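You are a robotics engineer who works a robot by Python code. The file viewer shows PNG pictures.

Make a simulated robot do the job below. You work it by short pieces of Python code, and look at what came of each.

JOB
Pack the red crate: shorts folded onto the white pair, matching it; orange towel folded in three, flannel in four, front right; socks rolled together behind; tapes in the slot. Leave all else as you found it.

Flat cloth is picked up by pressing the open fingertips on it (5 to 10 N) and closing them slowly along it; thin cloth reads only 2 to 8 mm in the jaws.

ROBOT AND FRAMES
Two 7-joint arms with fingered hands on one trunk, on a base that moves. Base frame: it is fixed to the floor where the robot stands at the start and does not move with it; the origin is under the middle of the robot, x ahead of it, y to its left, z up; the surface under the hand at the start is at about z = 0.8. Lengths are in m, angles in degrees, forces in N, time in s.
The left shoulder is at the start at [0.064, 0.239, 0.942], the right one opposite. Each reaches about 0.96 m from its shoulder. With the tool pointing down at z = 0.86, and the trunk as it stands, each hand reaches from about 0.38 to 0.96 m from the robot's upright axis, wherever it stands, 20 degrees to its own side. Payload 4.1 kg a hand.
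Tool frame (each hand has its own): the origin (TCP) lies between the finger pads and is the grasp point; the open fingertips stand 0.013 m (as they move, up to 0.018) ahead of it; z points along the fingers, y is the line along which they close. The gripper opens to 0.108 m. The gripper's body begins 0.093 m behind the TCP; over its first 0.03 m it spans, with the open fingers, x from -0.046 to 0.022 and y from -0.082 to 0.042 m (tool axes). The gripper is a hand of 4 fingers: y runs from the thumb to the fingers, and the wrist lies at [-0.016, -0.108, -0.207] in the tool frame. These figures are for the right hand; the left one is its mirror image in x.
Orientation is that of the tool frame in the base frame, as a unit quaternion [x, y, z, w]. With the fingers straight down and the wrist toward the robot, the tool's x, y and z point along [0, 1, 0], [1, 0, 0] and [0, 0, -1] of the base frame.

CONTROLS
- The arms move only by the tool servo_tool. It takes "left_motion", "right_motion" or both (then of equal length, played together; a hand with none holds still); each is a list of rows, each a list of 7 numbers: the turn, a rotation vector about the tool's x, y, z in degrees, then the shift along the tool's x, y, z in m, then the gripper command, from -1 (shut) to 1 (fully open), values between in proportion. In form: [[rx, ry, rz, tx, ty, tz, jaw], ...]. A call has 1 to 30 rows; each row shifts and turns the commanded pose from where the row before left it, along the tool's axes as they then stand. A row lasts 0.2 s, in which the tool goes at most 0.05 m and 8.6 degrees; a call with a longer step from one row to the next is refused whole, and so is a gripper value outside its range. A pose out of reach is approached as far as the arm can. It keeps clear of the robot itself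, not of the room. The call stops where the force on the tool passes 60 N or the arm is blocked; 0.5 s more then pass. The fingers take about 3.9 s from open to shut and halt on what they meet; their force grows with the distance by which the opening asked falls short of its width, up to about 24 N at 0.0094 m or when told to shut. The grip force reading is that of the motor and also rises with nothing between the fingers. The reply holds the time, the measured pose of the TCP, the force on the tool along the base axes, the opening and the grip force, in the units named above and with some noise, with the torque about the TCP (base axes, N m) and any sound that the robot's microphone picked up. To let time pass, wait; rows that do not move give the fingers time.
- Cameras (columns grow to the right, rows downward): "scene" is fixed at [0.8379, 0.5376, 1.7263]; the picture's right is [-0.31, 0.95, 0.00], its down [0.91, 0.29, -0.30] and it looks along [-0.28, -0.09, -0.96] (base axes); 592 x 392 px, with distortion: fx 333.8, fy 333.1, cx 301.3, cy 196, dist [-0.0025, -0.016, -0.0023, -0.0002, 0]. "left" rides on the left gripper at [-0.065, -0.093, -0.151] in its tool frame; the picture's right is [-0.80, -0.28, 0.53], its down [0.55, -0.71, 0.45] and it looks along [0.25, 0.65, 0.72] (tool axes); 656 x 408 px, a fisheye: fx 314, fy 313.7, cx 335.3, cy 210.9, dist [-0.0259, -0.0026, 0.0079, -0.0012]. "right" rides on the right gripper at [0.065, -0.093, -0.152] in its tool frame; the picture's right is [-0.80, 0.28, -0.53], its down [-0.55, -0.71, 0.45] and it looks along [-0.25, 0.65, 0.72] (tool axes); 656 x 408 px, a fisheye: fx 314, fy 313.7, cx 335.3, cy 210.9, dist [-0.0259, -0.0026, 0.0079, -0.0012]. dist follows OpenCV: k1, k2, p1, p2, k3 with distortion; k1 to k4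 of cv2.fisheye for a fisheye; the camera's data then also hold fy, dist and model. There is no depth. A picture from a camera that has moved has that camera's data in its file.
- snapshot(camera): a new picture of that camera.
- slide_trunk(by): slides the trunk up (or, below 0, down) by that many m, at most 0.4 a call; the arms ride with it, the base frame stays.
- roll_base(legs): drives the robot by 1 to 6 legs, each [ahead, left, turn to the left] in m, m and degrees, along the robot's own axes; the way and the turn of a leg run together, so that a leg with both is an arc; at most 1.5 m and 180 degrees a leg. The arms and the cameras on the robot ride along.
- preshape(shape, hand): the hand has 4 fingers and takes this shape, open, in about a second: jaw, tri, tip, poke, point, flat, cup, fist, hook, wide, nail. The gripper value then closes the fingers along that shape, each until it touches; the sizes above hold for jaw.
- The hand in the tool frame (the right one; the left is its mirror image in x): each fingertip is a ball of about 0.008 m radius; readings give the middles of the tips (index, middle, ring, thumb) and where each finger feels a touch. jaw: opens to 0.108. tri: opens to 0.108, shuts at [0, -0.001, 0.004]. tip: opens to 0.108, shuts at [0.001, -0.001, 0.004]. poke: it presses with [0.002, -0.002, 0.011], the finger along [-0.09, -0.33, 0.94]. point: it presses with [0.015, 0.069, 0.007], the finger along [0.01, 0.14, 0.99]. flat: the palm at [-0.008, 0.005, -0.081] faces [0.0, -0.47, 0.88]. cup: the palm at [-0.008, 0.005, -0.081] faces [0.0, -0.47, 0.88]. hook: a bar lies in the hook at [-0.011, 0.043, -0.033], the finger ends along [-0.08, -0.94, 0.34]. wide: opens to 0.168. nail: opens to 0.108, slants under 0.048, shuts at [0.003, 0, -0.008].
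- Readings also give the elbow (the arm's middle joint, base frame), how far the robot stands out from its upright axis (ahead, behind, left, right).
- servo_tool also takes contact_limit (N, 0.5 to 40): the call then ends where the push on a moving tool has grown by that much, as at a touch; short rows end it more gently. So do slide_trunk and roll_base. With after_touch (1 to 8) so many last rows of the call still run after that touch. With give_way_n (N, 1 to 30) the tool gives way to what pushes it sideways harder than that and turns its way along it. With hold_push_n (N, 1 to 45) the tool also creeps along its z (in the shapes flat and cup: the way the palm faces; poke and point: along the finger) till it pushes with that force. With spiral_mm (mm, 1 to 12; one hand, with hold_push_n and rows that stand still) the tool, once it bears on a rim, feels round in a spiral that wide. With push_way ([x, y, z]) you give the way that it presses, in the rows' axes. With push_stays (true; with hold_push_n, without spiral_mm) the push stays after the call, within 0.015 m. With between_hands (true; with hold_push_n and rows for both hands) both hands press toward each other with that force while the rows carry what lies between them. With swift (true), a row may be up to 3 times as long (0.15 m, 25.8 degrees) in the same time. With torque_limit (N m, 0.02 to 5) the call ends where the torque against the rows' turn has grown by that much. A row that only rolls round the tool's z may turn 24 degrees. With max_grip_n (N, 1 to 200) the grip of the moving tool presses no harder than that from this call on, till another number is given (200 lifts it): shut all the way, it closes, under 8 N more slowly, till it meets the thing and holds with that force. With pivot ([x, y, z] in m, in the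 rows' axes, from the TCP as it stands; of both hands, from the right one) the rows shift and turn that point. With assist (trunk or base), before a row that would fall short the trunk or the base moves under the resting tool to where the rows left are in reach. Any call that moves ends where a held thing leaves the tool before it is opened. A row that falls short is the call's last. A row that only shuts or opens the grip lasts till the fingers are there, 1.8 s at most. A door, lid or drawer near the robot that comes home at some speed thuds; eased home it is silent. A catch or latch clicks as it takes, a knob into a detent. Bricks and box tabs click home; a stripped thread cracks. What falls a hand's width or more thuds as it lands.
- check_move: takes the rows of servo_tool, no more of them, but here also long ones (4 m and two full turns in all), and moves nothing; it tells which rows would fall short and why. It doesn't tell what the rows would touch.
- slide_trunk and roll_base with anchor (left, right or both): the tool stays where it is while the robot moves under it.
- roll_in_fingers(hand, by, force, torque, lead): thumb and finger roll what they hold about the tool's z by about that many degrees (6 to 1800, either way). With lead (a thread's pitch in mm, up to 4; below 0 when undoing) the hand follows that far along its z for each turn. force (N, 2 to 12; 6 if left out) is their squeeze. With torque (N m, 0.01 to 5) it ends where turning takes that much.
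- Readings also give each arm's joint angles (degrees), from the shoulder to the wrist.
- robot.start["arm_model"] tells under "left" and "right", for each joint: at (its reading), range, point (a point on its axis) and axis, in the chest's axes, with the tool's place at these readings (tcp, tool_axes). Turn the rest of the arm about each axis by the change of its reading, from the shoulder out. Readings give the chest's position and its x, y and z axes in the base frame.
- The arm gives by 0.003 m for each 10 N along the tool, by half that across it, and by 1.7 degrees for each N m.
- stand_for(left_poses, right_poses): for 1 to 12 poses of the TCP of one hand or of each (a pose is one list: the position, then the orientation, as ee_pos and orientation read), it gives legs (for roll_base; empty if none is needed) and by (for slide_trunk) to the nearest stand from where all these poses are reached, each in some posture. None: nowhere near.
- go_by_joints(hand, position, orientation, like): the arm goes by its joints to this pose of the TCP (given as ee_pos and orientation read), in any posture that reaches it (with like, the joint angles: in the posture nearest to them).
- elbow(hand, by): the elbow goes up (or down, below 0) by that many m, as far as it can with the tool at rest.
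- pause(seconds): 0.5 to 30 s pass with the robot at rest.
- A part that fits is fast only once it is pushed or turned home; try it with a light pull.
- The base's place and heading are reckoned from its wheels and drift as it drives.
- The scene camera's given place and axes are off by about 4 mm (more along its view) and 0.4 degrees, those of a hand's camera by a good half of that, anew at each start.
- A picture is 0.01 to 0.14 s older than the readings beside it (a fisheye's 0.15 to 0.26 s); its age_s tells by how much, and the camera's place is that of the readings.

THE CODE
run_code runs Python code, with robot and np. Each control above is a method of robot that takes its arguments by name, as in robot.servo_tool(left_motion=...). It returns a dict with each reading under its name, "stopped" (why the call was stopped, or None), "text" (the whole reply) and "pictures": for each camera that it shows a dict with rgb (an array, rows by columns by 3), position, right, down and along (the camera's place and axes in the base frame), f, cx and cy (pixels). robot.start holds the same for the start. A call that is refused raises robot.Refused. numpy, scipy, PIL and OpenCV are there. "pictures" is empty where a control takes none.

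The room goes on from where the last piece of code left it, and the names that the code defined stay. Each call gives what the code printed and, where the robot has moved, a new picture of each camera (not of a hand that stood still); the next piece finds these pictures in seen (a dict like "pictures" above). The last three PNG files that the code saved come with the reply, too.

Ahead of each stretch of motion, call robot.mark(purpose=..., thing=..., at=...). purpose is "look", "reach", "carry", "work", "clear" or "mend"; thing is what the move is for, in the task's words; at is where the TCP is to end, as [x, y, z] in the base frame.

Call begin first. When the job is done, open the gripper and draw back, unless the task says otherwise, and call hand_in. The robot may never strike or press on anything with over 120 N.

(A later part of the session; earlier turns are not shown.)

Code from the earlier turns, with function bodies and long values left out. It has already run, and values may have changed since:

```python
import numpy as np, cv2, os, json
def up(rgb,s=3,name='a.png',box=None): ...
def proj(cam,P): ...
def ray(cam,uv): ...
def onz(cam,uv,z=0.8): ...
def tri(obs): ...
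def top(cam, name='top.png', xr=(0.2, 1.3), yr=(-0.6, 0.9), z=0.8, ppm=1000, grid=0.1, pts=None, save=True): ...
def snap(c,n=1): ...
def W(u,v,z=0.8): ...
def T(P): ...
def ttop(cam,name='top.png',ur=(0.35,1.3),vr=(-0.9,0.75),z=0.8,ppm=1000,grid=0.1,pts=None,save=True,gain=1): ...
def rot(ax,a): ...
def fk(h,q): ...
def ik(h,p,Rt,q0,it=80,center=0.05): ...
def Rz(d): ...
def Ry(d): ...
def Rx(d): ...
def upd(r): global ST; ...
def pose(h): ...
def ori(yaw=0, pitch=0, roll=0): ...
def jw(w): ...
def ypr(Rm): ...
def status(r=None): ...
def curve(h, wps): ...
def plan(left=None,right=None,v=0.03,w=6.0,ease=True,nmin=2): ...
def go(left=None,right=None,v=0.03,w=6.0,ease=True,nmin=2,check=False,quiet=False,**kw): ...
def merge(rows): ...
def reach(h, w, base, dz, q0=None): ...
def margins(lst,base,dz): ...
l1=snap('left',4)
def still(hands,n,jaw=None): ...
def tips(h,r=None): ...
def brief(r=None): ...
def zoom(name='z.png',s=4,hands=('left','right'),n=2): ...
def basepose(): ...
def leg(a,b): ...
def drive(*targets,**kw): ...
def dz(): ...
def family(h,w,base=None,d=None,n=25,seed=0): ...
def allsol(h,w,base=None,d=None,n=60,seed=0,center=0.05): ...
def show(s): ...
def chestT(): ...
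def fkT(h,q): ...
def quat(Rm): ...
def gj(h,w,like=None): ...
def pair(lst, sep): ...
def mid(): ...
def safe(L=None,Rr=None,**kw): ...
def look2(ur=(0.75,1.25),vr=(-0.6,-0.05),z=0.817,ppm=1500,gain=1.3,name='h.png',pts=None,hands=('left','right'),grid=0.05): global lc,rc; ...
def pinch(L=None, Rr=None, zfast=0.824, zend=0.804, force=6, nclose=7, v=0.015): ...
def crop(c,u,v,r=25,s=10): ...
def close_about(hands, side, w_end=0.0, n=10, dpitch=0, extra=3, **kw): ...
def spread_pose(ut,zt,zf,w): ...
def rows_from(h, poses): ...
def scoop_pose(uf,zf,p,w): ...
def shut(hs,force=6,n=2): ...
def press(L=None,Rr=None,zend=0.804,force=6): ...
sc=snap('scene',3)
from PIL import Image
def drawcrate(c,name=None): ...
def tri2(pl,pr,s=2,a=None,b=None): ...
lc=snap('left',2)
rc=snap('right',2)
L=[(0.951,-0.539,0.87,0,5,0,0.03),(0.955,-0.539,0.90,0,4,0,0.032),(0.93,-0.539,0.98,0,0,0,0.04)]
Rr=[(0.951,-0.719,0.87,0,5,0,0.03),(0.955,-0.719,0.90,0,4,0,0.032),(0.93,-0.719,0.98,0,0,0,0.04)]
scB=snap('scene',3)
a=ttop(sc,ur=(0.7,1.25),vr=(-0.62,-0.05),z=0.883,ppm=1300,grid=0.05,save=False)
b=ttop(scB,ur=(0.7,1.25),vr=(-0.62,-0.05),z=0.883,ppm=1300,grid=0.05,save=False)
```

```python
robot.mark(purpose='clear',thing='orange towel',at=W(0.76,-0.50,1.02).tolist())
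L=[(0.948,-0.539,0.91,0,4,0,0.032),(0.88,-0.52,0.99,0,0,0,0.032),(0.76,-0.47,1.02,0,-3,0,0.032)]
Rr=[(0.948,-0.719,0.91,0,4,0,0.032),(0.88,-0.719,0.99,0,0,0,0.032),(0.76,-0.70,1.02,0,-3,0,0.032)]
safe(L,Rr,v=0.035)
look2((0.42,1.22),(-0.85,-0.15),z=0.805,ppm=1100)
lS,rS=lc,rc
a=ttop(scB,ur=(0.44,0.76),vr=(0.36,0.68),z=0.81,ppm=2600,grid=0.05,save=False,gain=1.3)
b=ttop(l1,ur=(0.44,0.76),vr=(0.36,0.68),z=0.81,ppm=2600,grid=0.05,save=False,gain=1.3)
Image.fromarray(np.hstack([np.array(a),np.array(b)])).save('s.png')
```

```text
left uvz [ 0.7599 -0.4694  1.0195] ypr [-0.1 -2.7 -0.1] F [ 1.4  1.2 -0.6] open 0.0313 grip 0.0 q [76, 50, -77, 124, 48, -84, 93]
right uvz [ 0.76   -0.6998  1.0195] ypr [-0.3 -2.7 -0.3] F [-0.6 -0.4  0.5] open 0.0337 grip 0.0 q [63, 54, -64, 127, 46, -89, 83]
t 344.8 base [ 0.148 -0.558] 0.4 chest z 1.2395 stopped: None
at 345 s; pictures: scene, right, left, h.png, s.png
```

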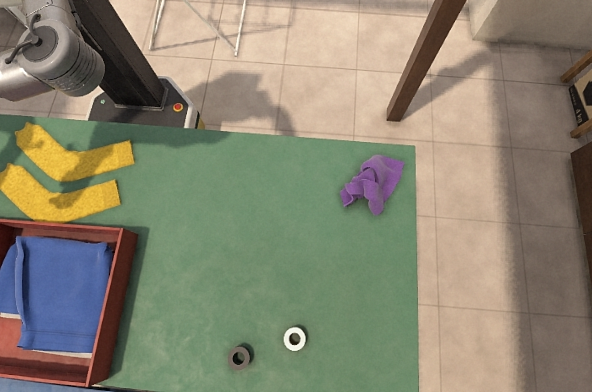

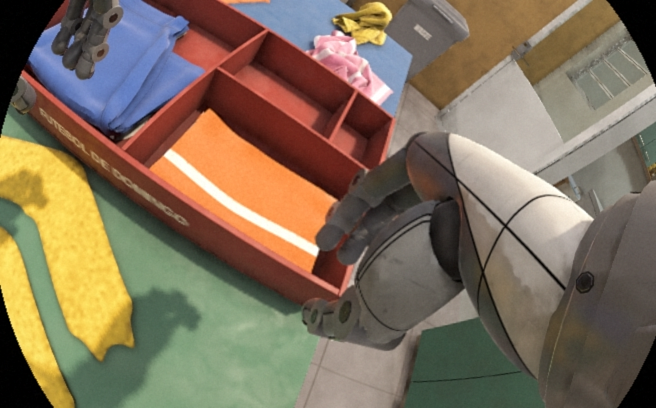

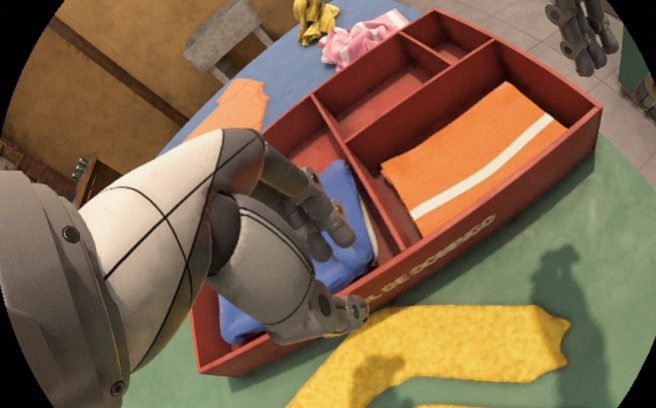

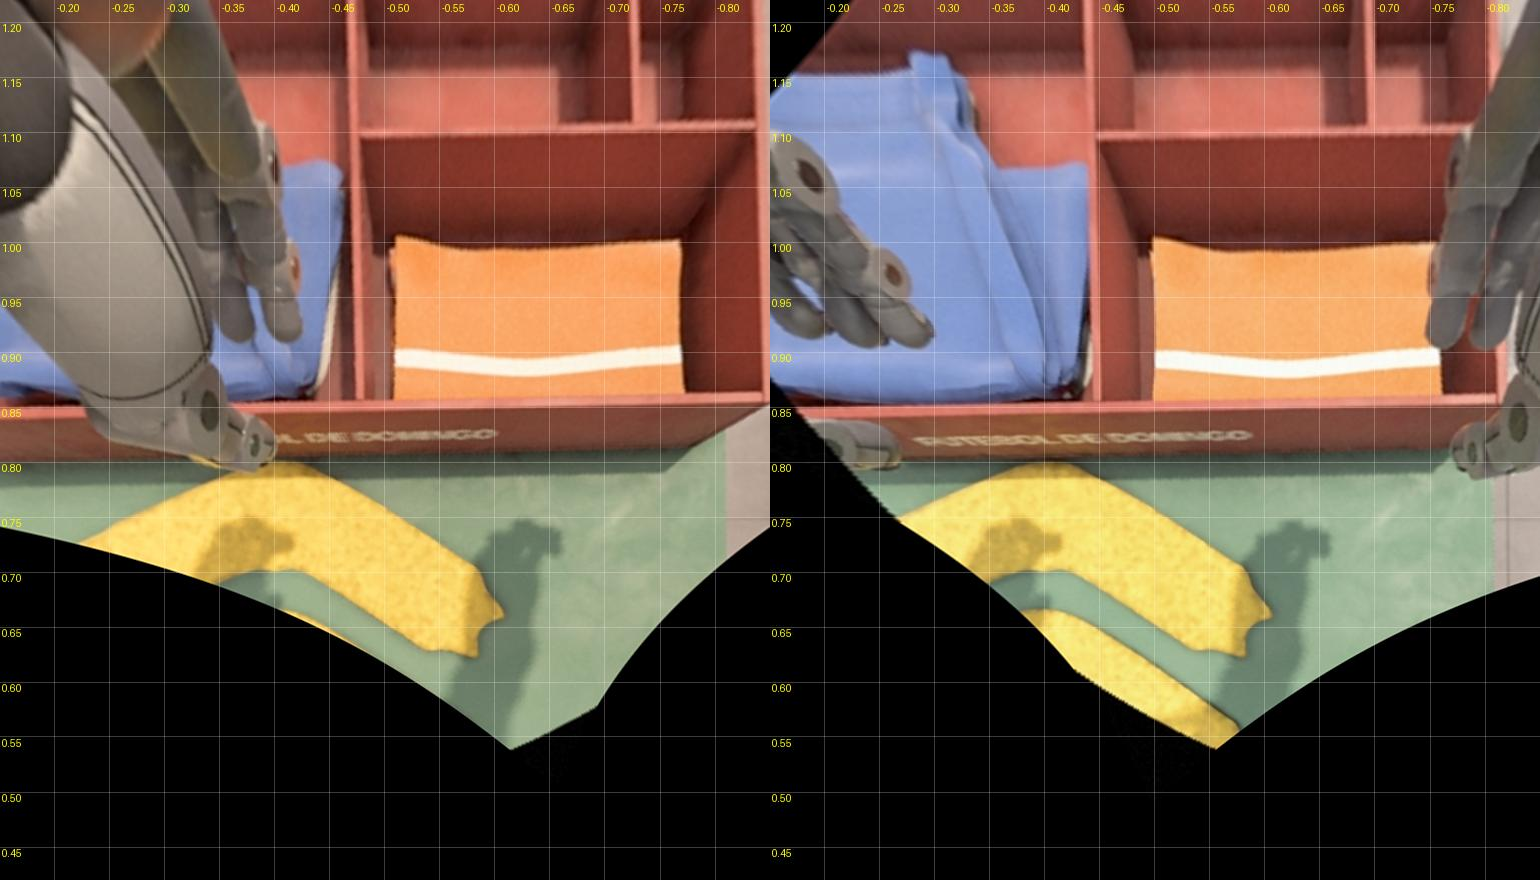

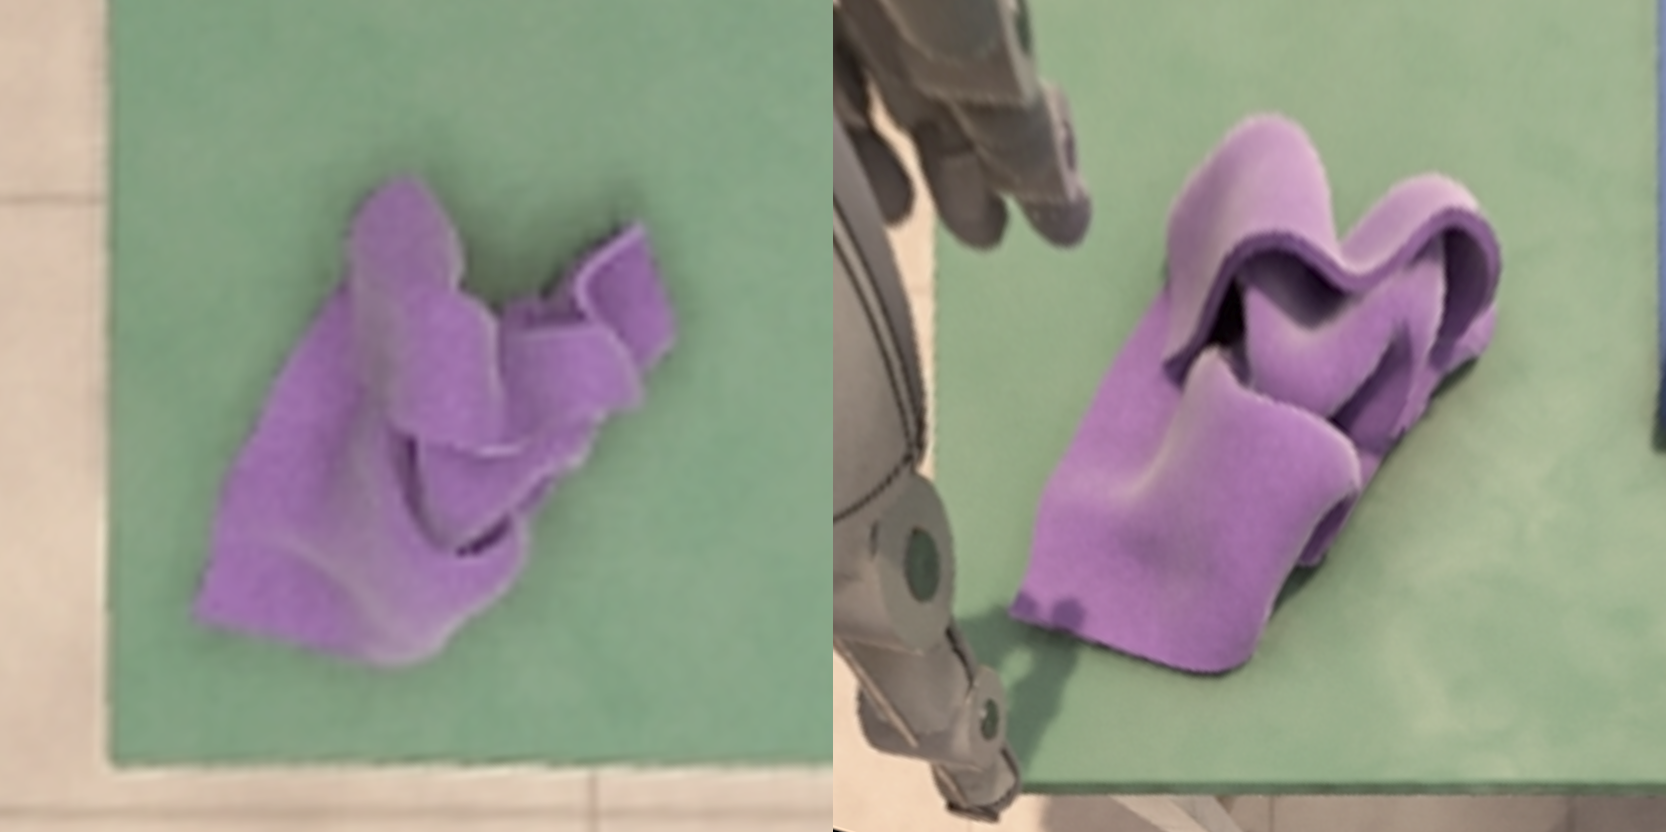

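```python
print(margins([('left',(0.535,0.595,0.81,-15,3,0)),('left',(0.53,0.58,0.92,-15,0,0)),('left',(0.62,0.36,1.12,0,-5,0)),('right',(0.62,0.3,0.93,0,0,75))],(-0.02,0.28,0),0.3))
robot.mark(purpose='reach',thing='flannel',at=W(0.535,0.595,0.81).tolist())
drive((-0.02,0.28,0))
safe([(0.535,0.585,0.90,-15,3,0,0.032)],None,v=0.04)
sc=snap('scene',3)
lc=snap('left',3)
a=ttop(sc,ur=(0.44,0.76),vr=(0.36,0.68),z=0.804,ppm=2600,grid=0.05,save=False,gain=1.3)
b=ttop(lc,ur=(0.44,0.76),vr=(0.36,0.68),z=0.804,ppm=2600,grid=0.05,save=False,gain=1.3)
look2((0.44,0.76),(0.36,0.68),z=0.804,ppm=2600,hands=('left',),grid=0.02)
```

```text
[27, 14, 27, 41]
left uvz [0.5945 0.3728 1.02  ] ypr [-0.6 -2.8 -0. ] F [ 0.9 -0.1  0.7] open 0.0313 grip 0.0 q [76, 50, -77, 124, 49, -84, 93]
right uvz [0.593  0.1426 1.0202] ypr [-0.6 -2.9 -0.1] F [ 0.4 -0.1  1.8] open 0.0337 grip 0.1 q [63, 55, -64, 127, 46, -89, 83]
t 349.7 base [-0.017  0.285] -0.2 chest z 1.2395 stopped: None
left uvz [0.5355 0.5844 0.8991] ypr [-14.8   2.9   0.2] F [1.9 0.5 0.4] open 0.0313 grip 0.0 q [47, 80, -80, 129, 20, -45, 76]
right uvz [0.5932 0.1432 1.0201] ypr [-0.6 -2.8 -0.2] F [0.9 0.4 0.8] open 0.0337 grip 0.1 q [63, 54, -64, 127, 46, -88, 83]
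t 352.5 base [-0.017  0.285] -0.2 chest z 1.2397 stopped: None
at 353 s; pictures: scene, right, left, h.png
```

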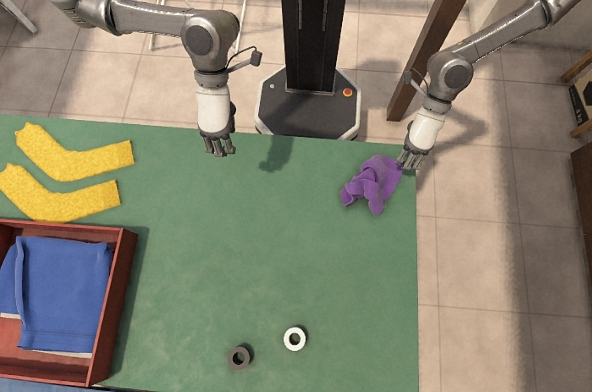

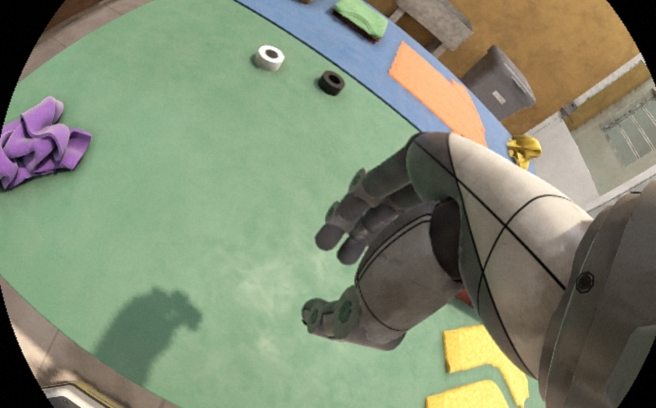

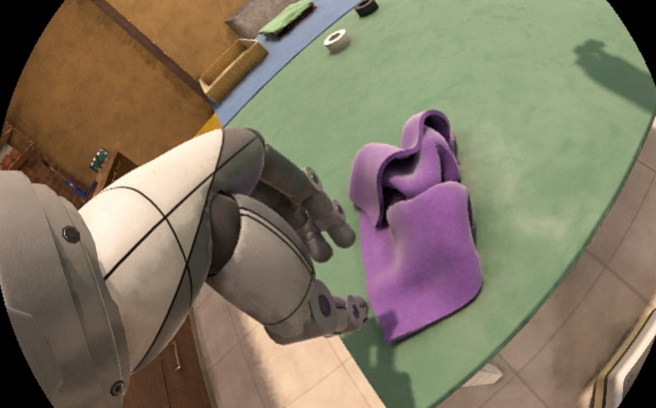

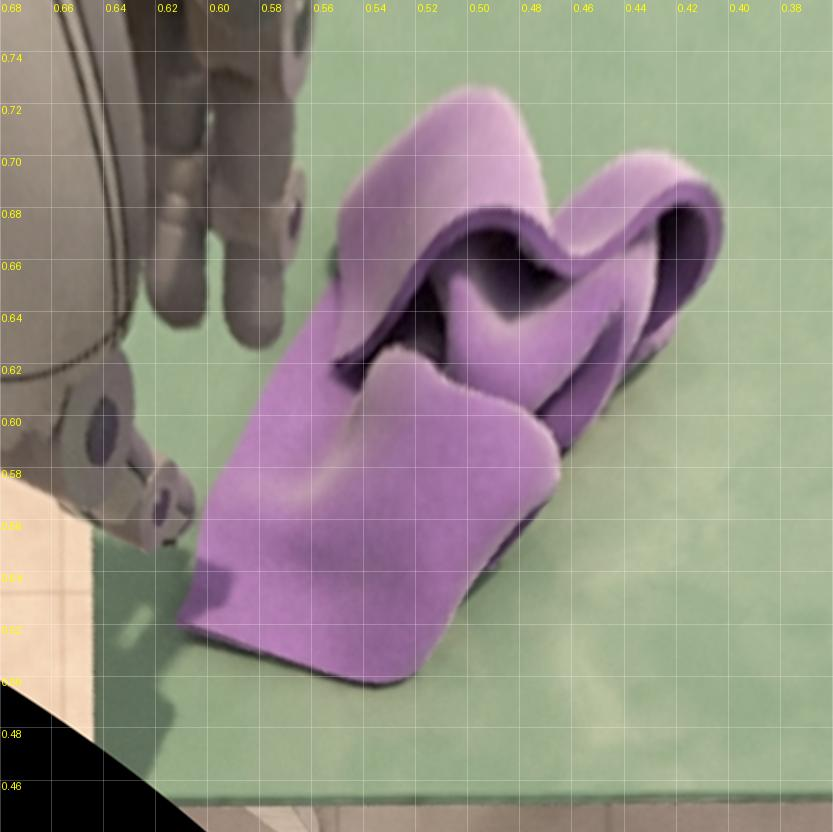

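```python
g=(0.5295,0.590)
go([(g[0],g[1],0.824,-16,3,0,0.032)],None,v=0.025,quiet=True)
press((g[0],g[1],-16,3,0),None,0.804,6)
shut(['left'],6,2)
robot.mark(purpose='work',thing='flannel',at=W(0.60,0.42,1.13).tolist())
go([(g[0]+0.002,g[1]-0.004,0.86,-14,2,0)],None,v=0.02)
zoom('h.png',('left',))
```

```text
left tips [[0.5501, 0.5752, 0.812], [0.5546, 0.593, 0.811], [0.5612, 0.6101, 0.8165], [0.5066, 0.5988, 0.8107]]
   left_mean force: [1.58, 0.94, 4.68]
   left_touch: [-, -, -, [-0.0026, -0.0284, 0.0128]]
   right_mean force: [0.22, 0.15, 0.08]
left uvz [0.5301 0.5905 0.8156] ypr [-15.8   3.5   0. ] F [1.  1.6 6.7] open 0.0 grip 24.4 q [38, 74, -80, 119, 8, -39, 79]
right uvz [0.5929 0.1429 1.0203] ypr [-0.6 -2.8 -0.2] F [0.1 0.2 0.4] open 0.0337 grip 0.0 q [63, 54, -64, 127, 46, -88, 83]
t 359.3 base [-0.017  0.285] -0.2 chest z 1.2392 stopped: None
   left_mean force: [0.3, 1.77, 6.45]
   right_mean force: [0.11, 0.16, 0.39]
left uvz [0.5309 0.5858 0.8574] ypr [-14.1   1.5  -0.2] F [ 3.2 -0.3 -0.1] open 0.0 grip 24.4 q [43, 77, -80, 125, 17, -44, 77]
right uvz [0.5932 0.1431 1.0202] ypr [-0.6 -2.8 -0.2] F [-0.3  0.3  0.6] open 0.0337 grip 0.0 q [63, 54, -64, 127, 46, -89, 83]
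t 360.8 base [-0.017  0.285] -0.2 chest z 1.2392 stopped: None
Traceback (most recent call last):
  File "code83", line 7, in <module>
    zoom('h.png',('left',))
    ~~~~^^^^^^^^^^^^^^^^^^^
  File "code11", line 10, in zoom
    ims.append(np.asarray(Image.fromarray(c['rgb']).crop(box).resize((220*s,250*s),Image.BICUBIC)))
                          ~~~~~~~~~~~~~~~~~~~~~~~~~~~~~~~~~~~~~~~~~~^^^^^^^^^^^^^^^^^^^^^^^^^^^^^
TypeError: 'tuple' object cannot be interpreted as an integer
at 361 s; pictures: scene, left
```

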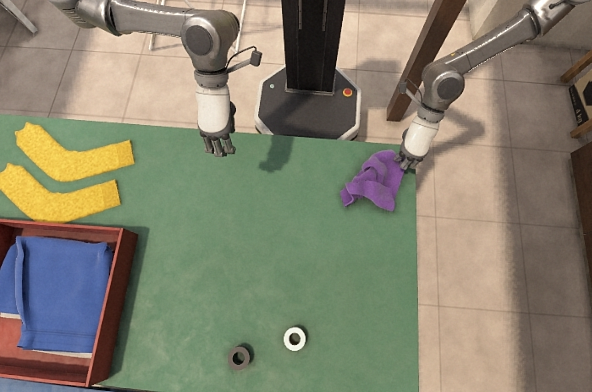

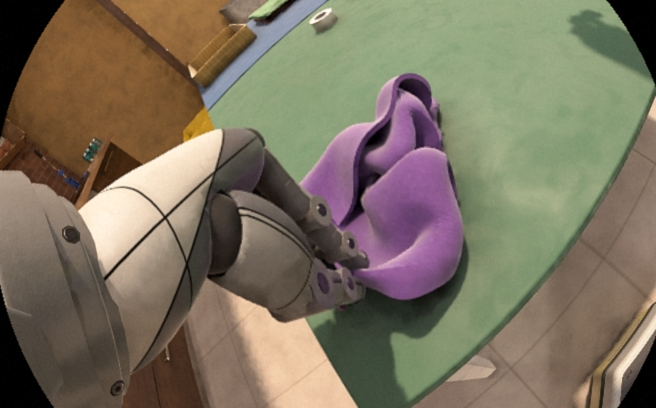

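```python
safe([(0.58,0.54,0.98,-8,0,0),(0.68,0.40,1.20,0,-3,0)],None,v=0.04)
sc=snap('scene',3); lc=snap('left',2); rc=snap('right',2)
up(np.vstack([lc['rgb'],rc['rgb']]),2,'h.png')
up(sc['rgb'],4,'s.png',(220,80,440,280))
```

```text
left uvz [0.679  0.3988 1.1999] ypr [-0.1 -2.8  0.1] F [ 1.8  0.9 -0.6] open 0.0 grip 23.5 q [94, 54, -71, 106, 72, -83, 74]
right uvz [0.5932 0.1423 1.02  ] ypr [-0.6 -2.9 -0.1] F [ 0.3 -0.5  1.1] open 0.0337 grip 0.0 q [63, 55, -64, 127, 46, -89, 83]
t 364.7 base [-0.017  0.285] -0.2 chest z 1.2391 stopped: None
at 365 s; pictures: scene, left, h.png, s.png
```

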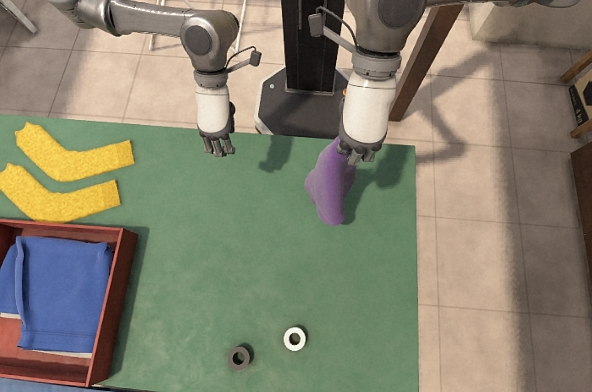

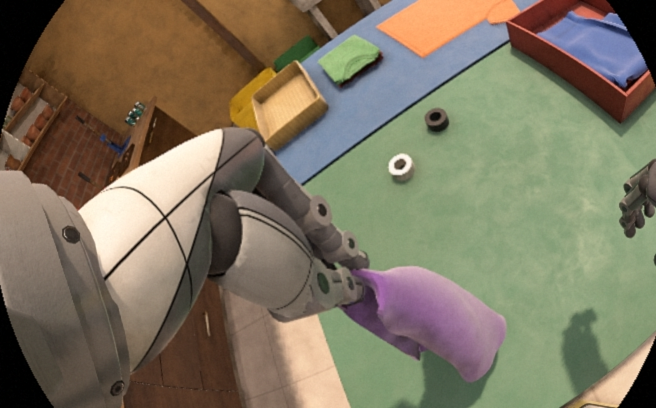

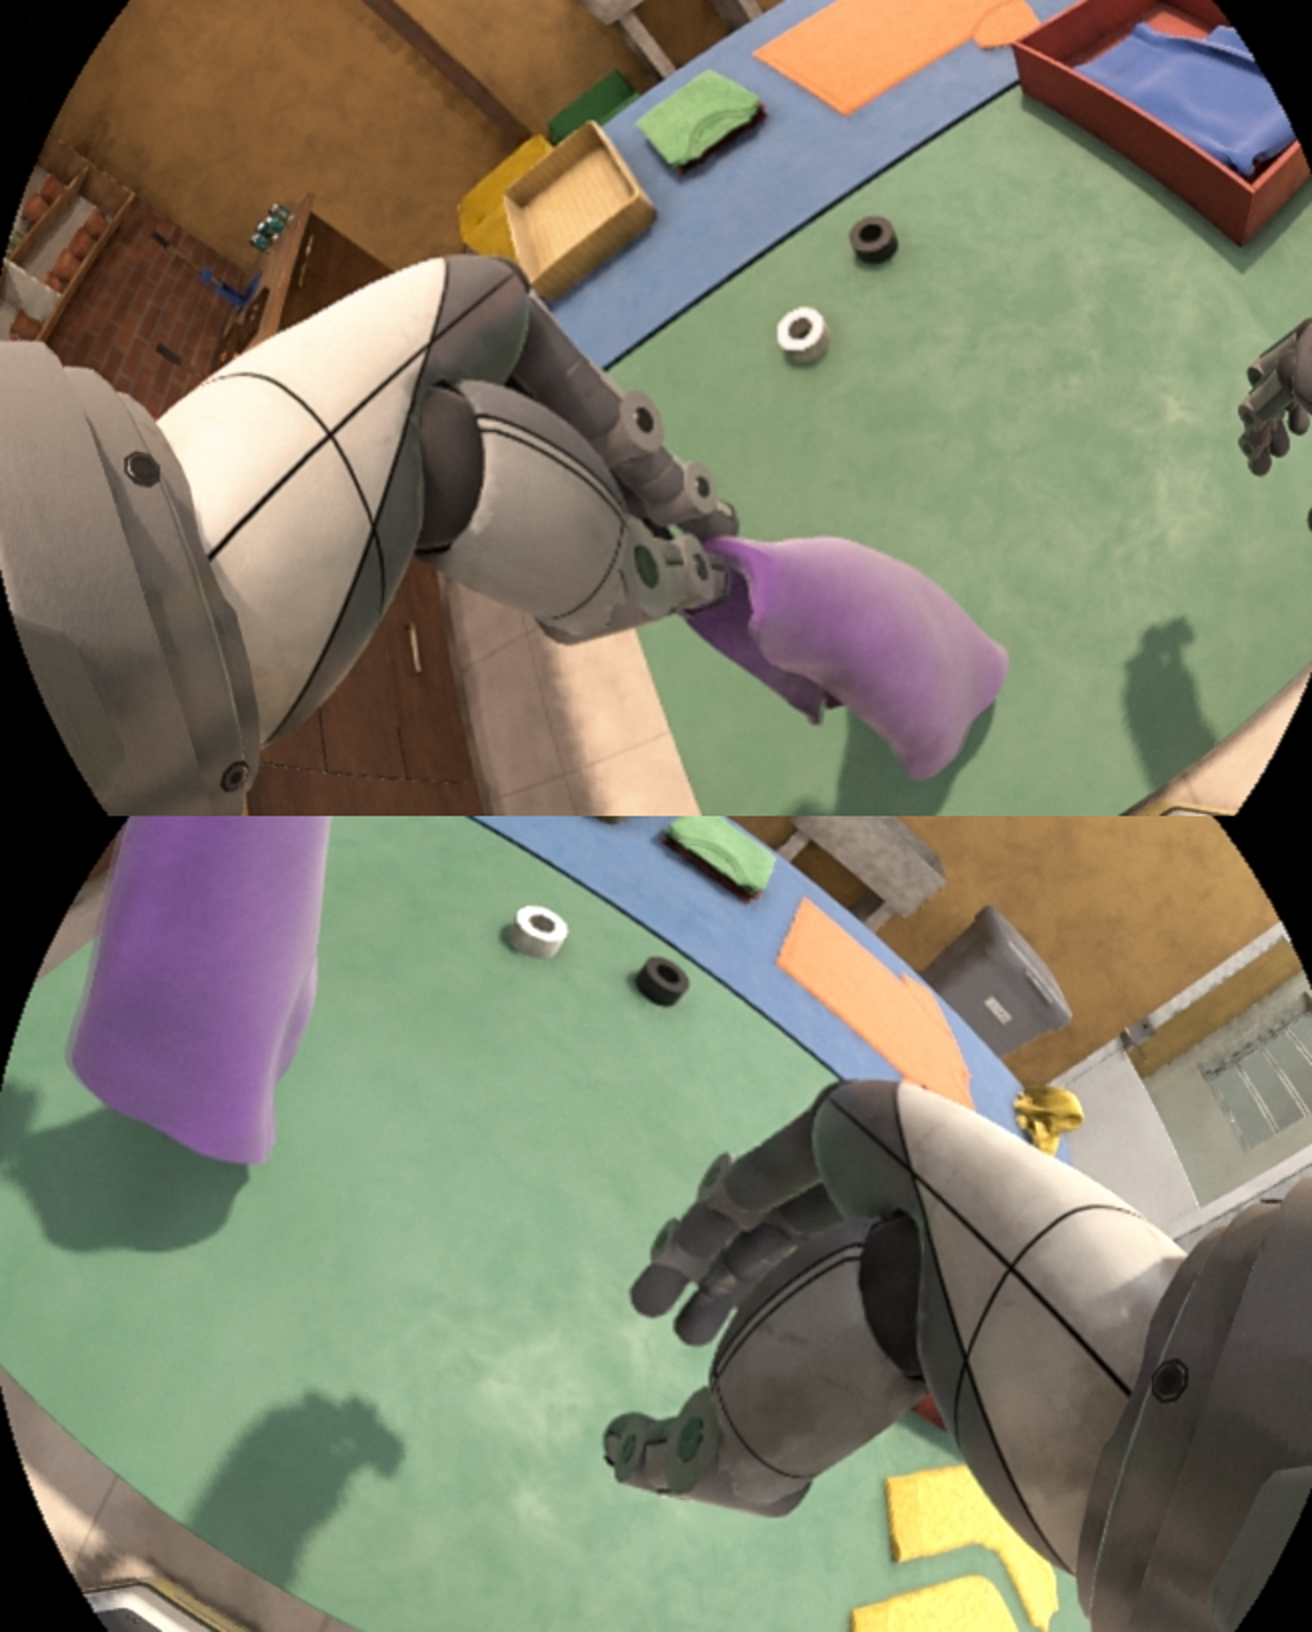

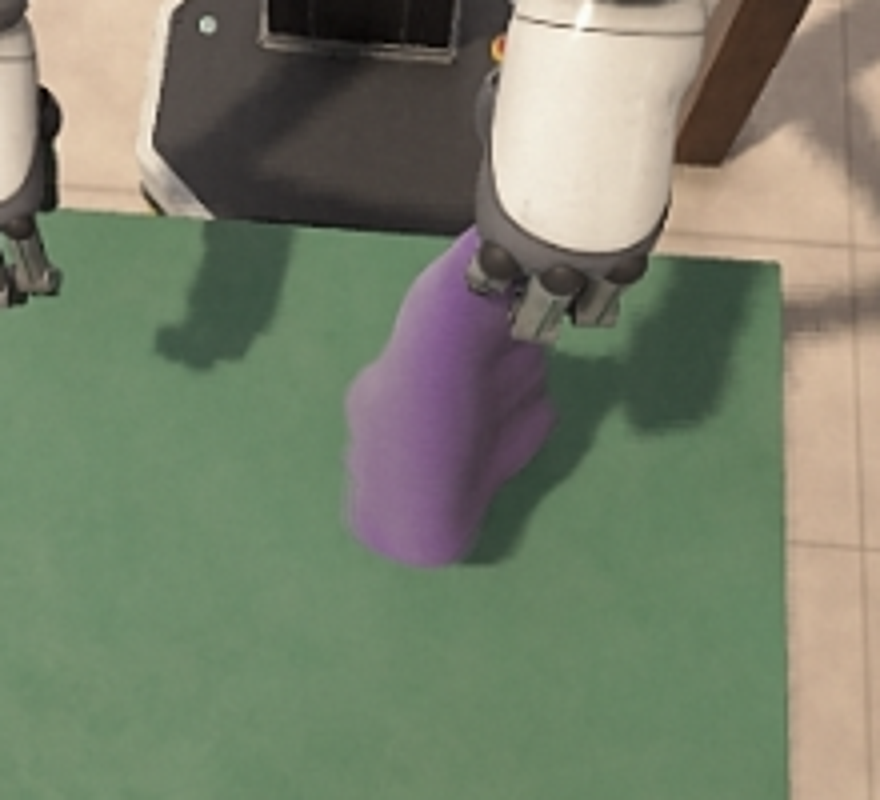

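```python
def pix(p,s=2): return ((p[0]+.5)/s-.5,(p[1]+.5)/s-.5)
def rayT(c,p):
    o=np.array(c['position']); d=np.array(ray(c,p)).ravel()
    return T(o), T(o+d)-T(o)
def along(c,p,zs):
    o,d=rayT(c,p)
    return [ (o+d*(z-o[2])/d[2]).round(3).tolist() for z in zs]
print('tip',tri2((1005,660),(265,344)),tri2((925,778),(70,244)),tri2((925,778),(265,344)))
print('A',along(lc,pix((815,722)),[1.0,0.95,0.92,0.9]))
print('edge1',along(lc,pix((770,660)),[1.15,1.1,1.05,1.0]))
print('edge1b',along(lc,pix((835,695)),[1.1,1.05,1.0,0.95]))
print('R tip',along(rc,pix((265,344)),[0.9,0.87,0.85,0.83]))
print('R left',along(rc,pix((70,244)),[0.95,0.92,0.9,0.87,0.85]))
print('S',along(sc,(220+420/4,80+565/4),[0.95,0.9,0.85]),along(sc,(220+553/4,80+415/4),[0.95,0.9,0.85]),along(sc,(220+347/4,80+400/4),[0.95,0.9,0.85]))
up(lc['rgb'],6,'h.png',(320,240,520,400))
```

```text
tip (array([0.6302, 0.3285, 0.8912]), 0.0109) (array([0.581 , 0.4064, 0.9602]), 0.0031) (array([0.6011, 0.3634, 0.9254]), 0.1083)
A [[0.64, 0.444, 1.0], [0.647, 0.46, 0.95], [0.651, 0.469, 0.92], [0.654, 0.475, 0.9]]
edge1 [[0.648, 0.404, 1.15], [0.661, 0.421, 1.1], [0.675, 0.438, 1.05], [0.688, 0.455, 1.0]]
edge1b [[0.634, 0.401, 1.1], [0.642, 0.414, 1.05], [0.65, 0.427, 1.0], [0.658, 0.44, 0.95]]
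R tip [[0.63, 0.321, 0.9], [0.644, 0.334, 0.87], [0.653, 0.342, 0.85], [0.662, 0.35, 0.83]]
R left [[0.586, 0.415, 0.95], [0.596, 0.442, 0.92], [0.603, 0.46, 0.9], [0.614, 0.488, 0.87], [0.621, 0.506, 0.85]]
S [[0.755, 0.376, 0.95], [0.744, 0.379, 0.9], [0.732, 0.382, 0.85]] [[0.654, 0.452, 0.95], [0.636, 0.46, 0.9], [0.618, 0.467, 0.85]] [[0.655, 0.325, 0.95], [0.637, 0.324, 0.9], [0.619, 0.323, 0.85]]
at 365 s; pictures: h.png
```

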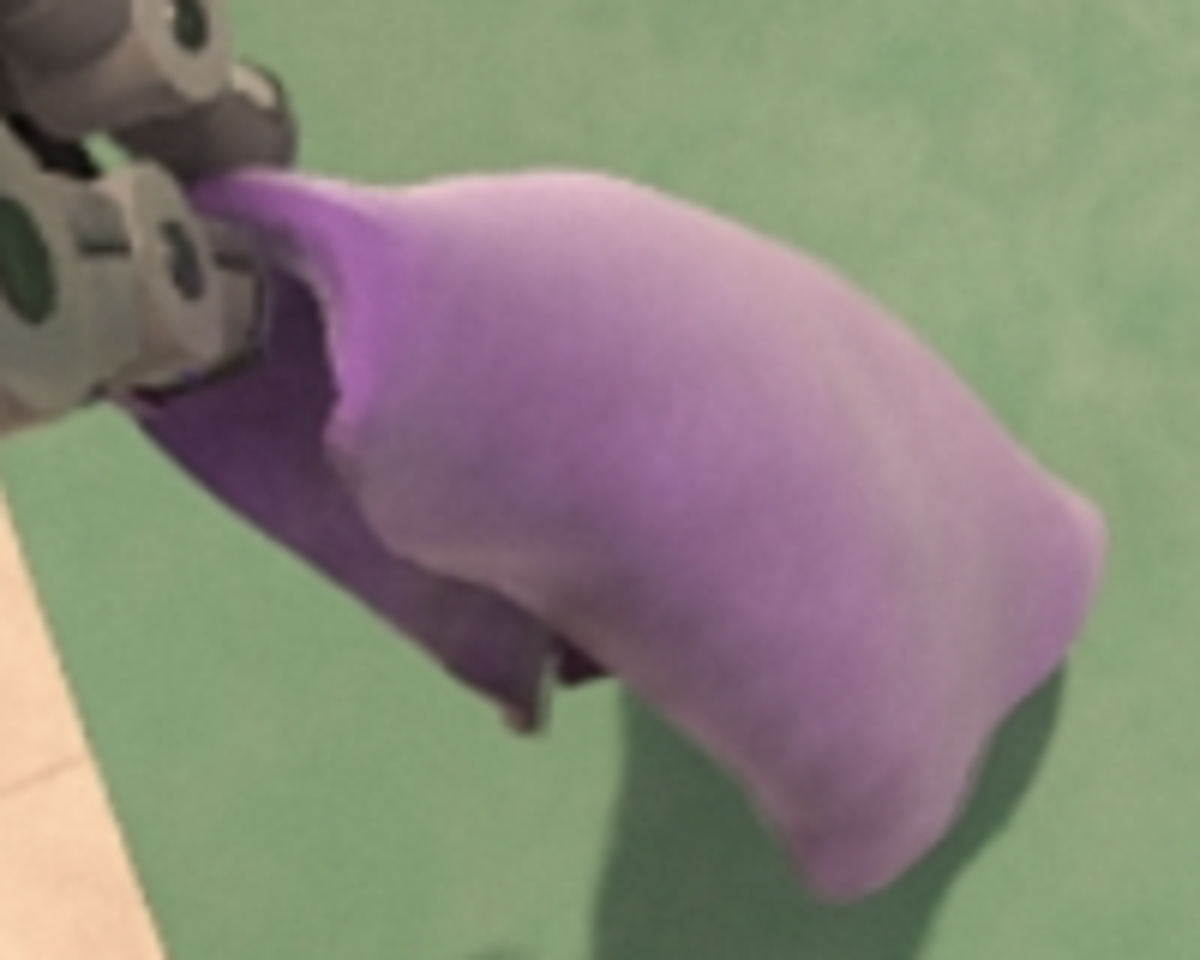

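```python
def axes(y,p,r):
    R=ori(y,p,r)
    M=R.as_matrix() if hasattr(R,'as_matrix') else np.array(R)
    return [(T(M[:,i])-T(np.zeros(3))).round(2).tolist() for i in range(3)]
print(axes(0,0,90),axes(-90,0,90),axes(0,30,60),axes(-60,0,75))
B=(-0.017,0.285,0)
for yaw in [30,45,60,75,90,110]:
    print('L',yaw,margins([('left',(u,v,1.22,yaw,p,r)) for (u,v) in [(0.7,0.55),(0.75,0.4),(0.75,0.25),(0.7,0.12)] for p,r in [(0,0),(20,0),(0,-30)]],B,0.3))
for yaw in [-120,-90,-70,-50,-30,0]:
    print('R',yaw,margins([('right',(u,v,0.97,yaw,0,r)) for (u,v) in [(0.65,0.5),(0.68,0.35),(0.68,0.2),(0.65,0.08)] for r in [60,85]],B,0.3))
```

```text
[[-0.0, 0.0, 1.0], [1.0, 0.0, 0.0], [-0.0, 1.0, -0.0]] [[0.0, 0.0, 1.0], [0.0, -1.0, 0.0], [1.0, 0.0, -0.0]] [[-0.43, 0.5, 0.75], [0.87, 0.0, 0.5], [0.25, 0.87, -0.43]] [[0.22, 0.13, 0.97], [0.5, -0.87, 0.0], [0.84, 0.48, -0.26]]
L 30 [32, 26, 30, 31, 26, 41, 29, 25, 35, 25, 23, 31]
L 45 [26, 19, 28, 26, 21, 31, 22, 20, 27, 15, 14, 24]
L 60 [22, 15, 26, 21, 17, 23, 14, 11, 21, -32, -77, 17]
L 75 [18, 13, 18, 15, 10, 15, -26, -39, 13, -70, -96, 11]
L 90 [14, 9, 2, 6, -3, 2, -97, -166, 7, -164, -169, 8]
L 110 [7, 2, -47, -103, -92, 2, -198, -344, -13, -255, -211, -63]
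R -120 [-326, -410, -140, -219, 2, -64, 7, -11]
R -90 [-140, -230, 5, -49, 12, 2, 18, 10]
R -70 [4, -96, 11, 2, 19, 14, 25, 16]
R -50 [9, 2, 19, 13, 28, 16, 27, 25]
R -30 [17, 6, 28, 17, 34, 31, 27, 33]
R 0 [30, 25, 46, 45, 41, 48, 37, 48]
at 365 s; pictures: none, as the robot has not moved
```

```python
robot.mark(purpose='reach',thing='flannel',at=W(0.70,0.33,1.0).tolist())
L=[(0.72,0.37,1.23,20,0,0),(0.77,0.35,1.25,45,0,0)]
Rr=[(0.585,0.17,1.02,-12,0,35,0.04),(0.60,0.235,1.02,-30,0,70,0.045)]
safe(L,Rr,v=0.03)
sc=snap('scene',3); lc=snap('left',2); rc=snap('right',2)
up(np.vstack([lc['rgb'],rc['rgb']]),2,'h.png')
up(sc['rgb'],4,'s.png',(200,100,420,300))
```

```text
left uvz [0.7714 0.3495 1.2495] ypr [45.1  0.4 -0. ] F [1.6 0.6 0.8] open 0.0 grip 23.6 q [106, 27, -78, 64, 70, -102, 98]
right uvz [0.5996 0.2341 1.0204] ypr [-29.9  -0.1  70. ] F [ 1.  -2.1  2. ] open 0.0456 grip 0.1 q [20, 31, -43, 124, -11, -55, 126]
t 368.8 base [-0.017  0.285] -0.2 chest z 1.2392 stopped: None
at 369 s; pictures: scene, right, left, h.png, s.png
```

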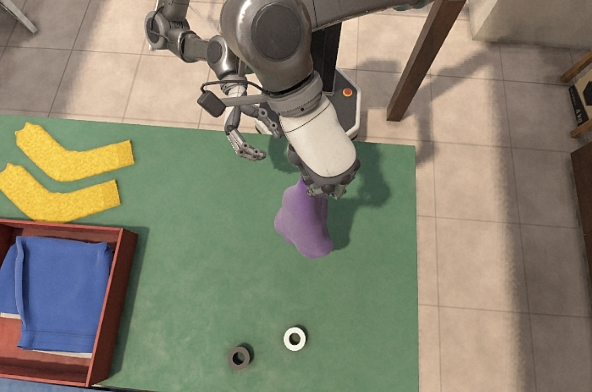

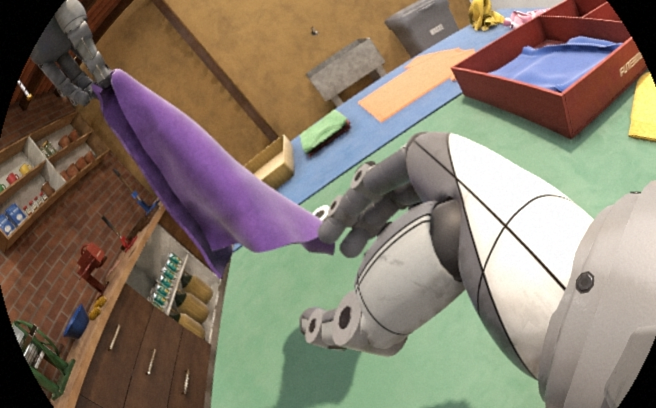

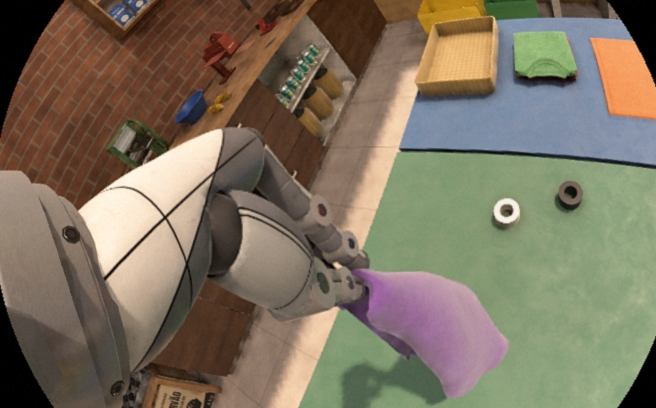

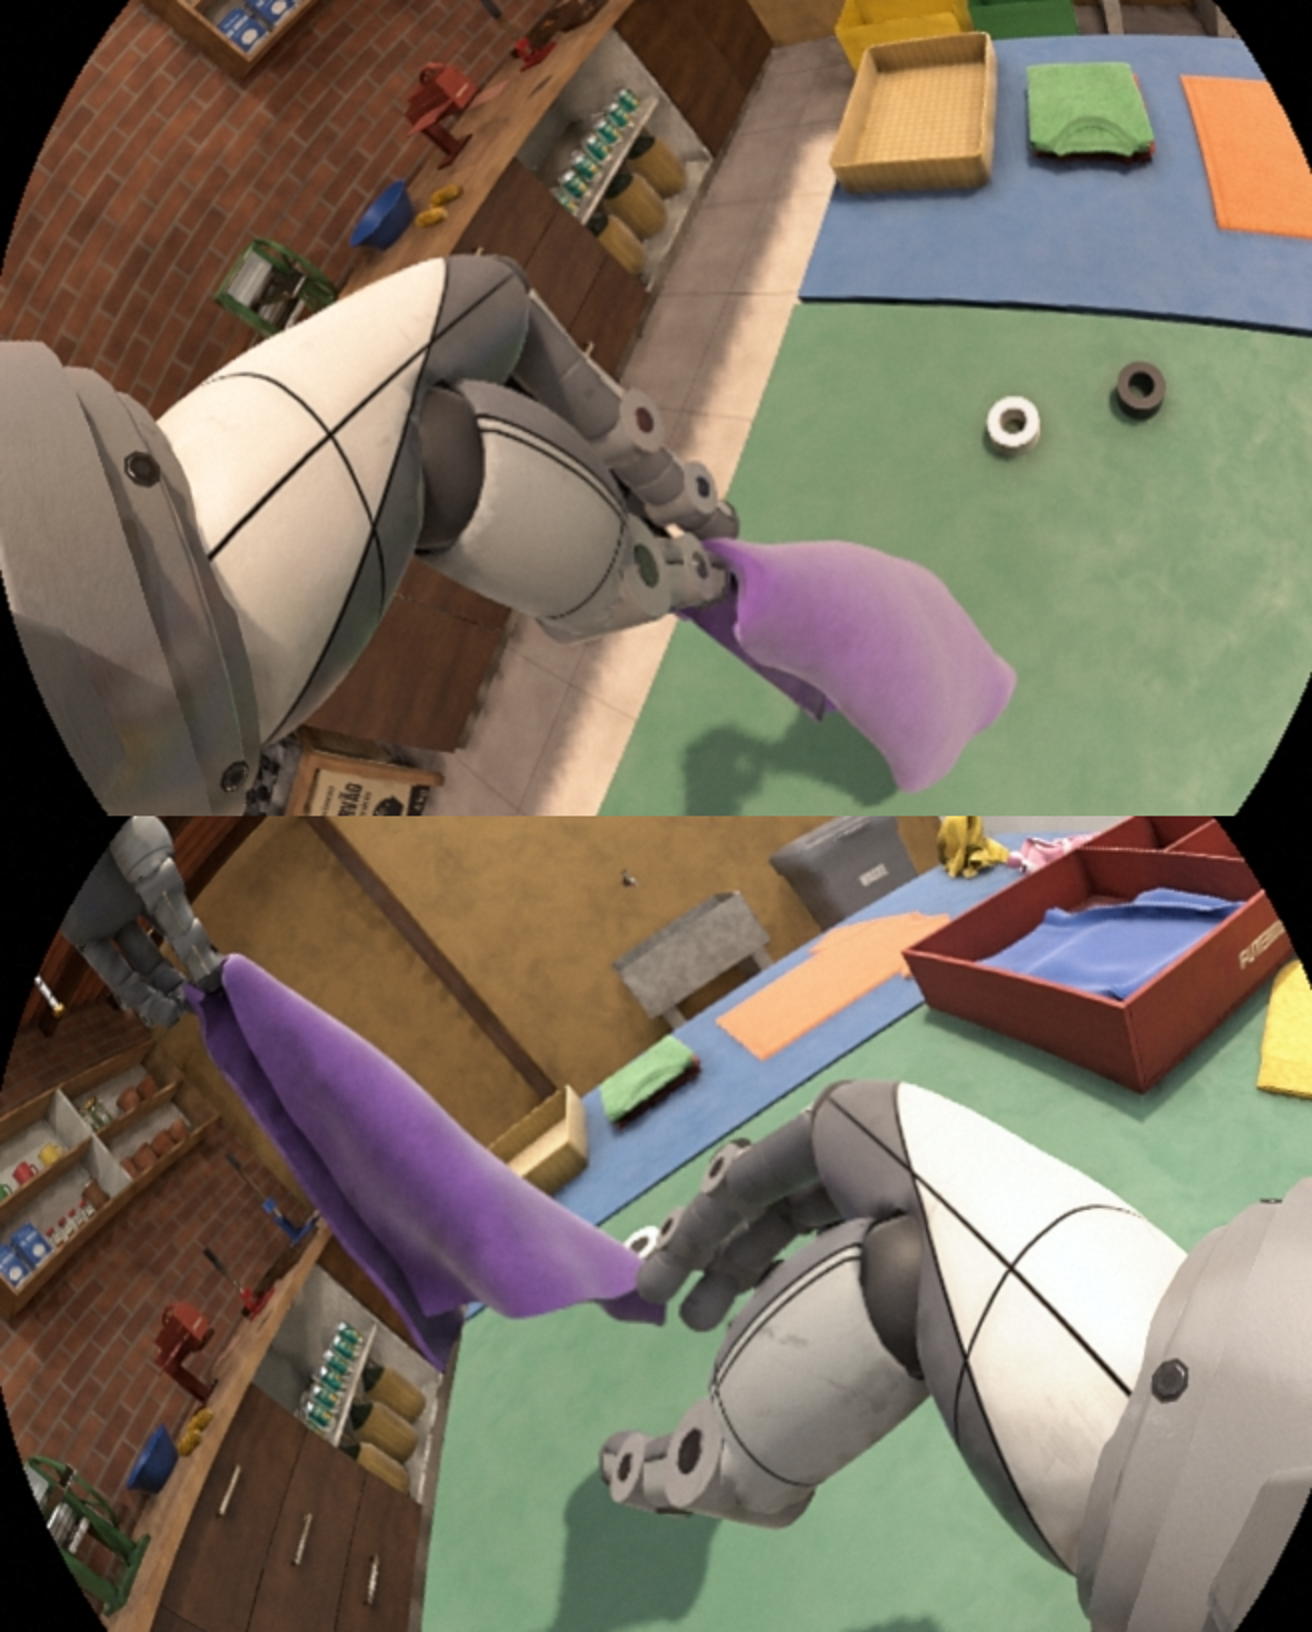

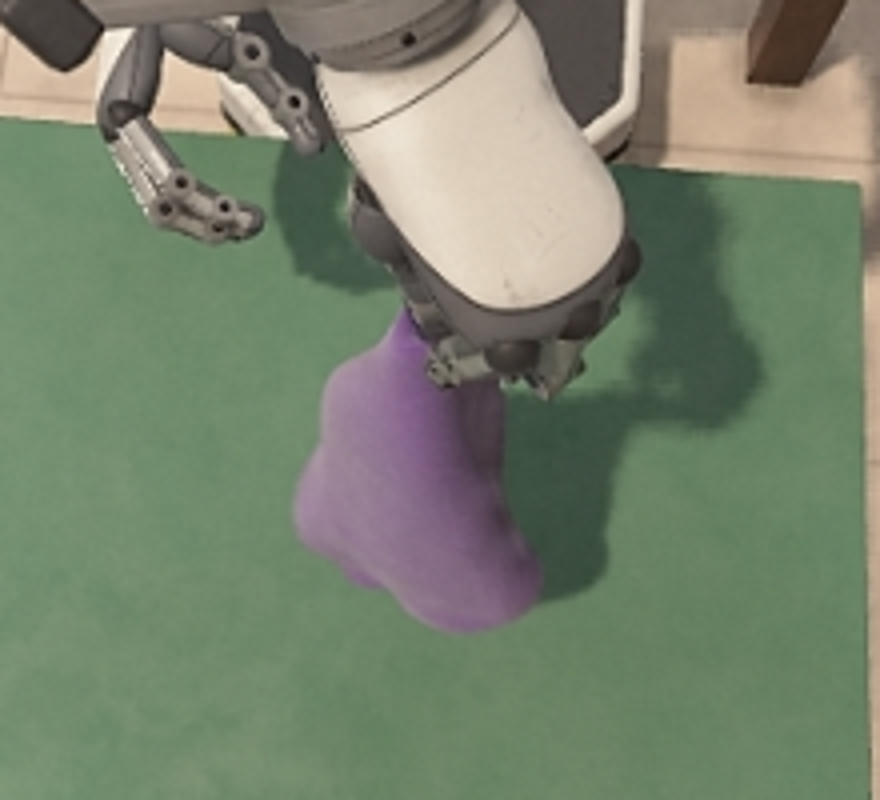

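```python
print('A',tri2((822,720),(443,1370-816)))
print('bulge',tri2((910,790),(515,1316-816)))
print('tip',tri2((1015,680),(635,1290-816)))
print('c1',along(rc,pix((424,1315-816)),[1.03,1.01,1.0,0.99,0.97]))
print('diag',along(rc,pix((665,1323-816)),[0.92,0.9,0.88,0.86]),along(sc,(200+365/4,100+585/4),[0.92,0.9,0.88,0.86]))
print(tips('left'))
a=np.array(Image.fromarray(rc['rgb']).crop((140,160,300,300)).resize((960,840),Image.BICUBIC)).astype(float)
b=np.array(Image.fromarray(lc['rgb']).crop((330,268,490,408)).resize((960,840),Image.BICUBIC)).astype(float)
Image.fromarray((255*(np.hstack([a,b])/255)**0.7).astype(np.uint8)).save('h.png')
```

```text
A (array([0.7169, 0.3779, 1.    ]), 0.0062)
bulge (array([0.6934, 0.3044, 1.0136]), 0.0112)
tip (array([0.7781, 0.2758, 0.9391]), 0.0218)
c1 [[0.724, 0.366, 1.03], [0.776, 0.403, 1.01], [0.802, 0.421, 1.0], [0.828, 0.44, 0.99], [0.879, 0.476, 0.97]]
diag [[0.755, 0.28, 0.92], [0.783, 0.29, 0.9], [0.811, 0.3, 0.88], [0.839, 0.309, 0.86]] [[0.817, 0.301, 0.92], [0.814, 0.3, 0.9], [0.811, 0.299, 0.88], [0.808, 0.298, 0.86]]
[[0.7798 0.3432 1.2453]
 [0.7672 0.3586 1.2442]
 [0.7508 0.3692 1.2499]
 [0.7645 0.3406 1.2455]]
at 369 s; pictures: h.png
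```

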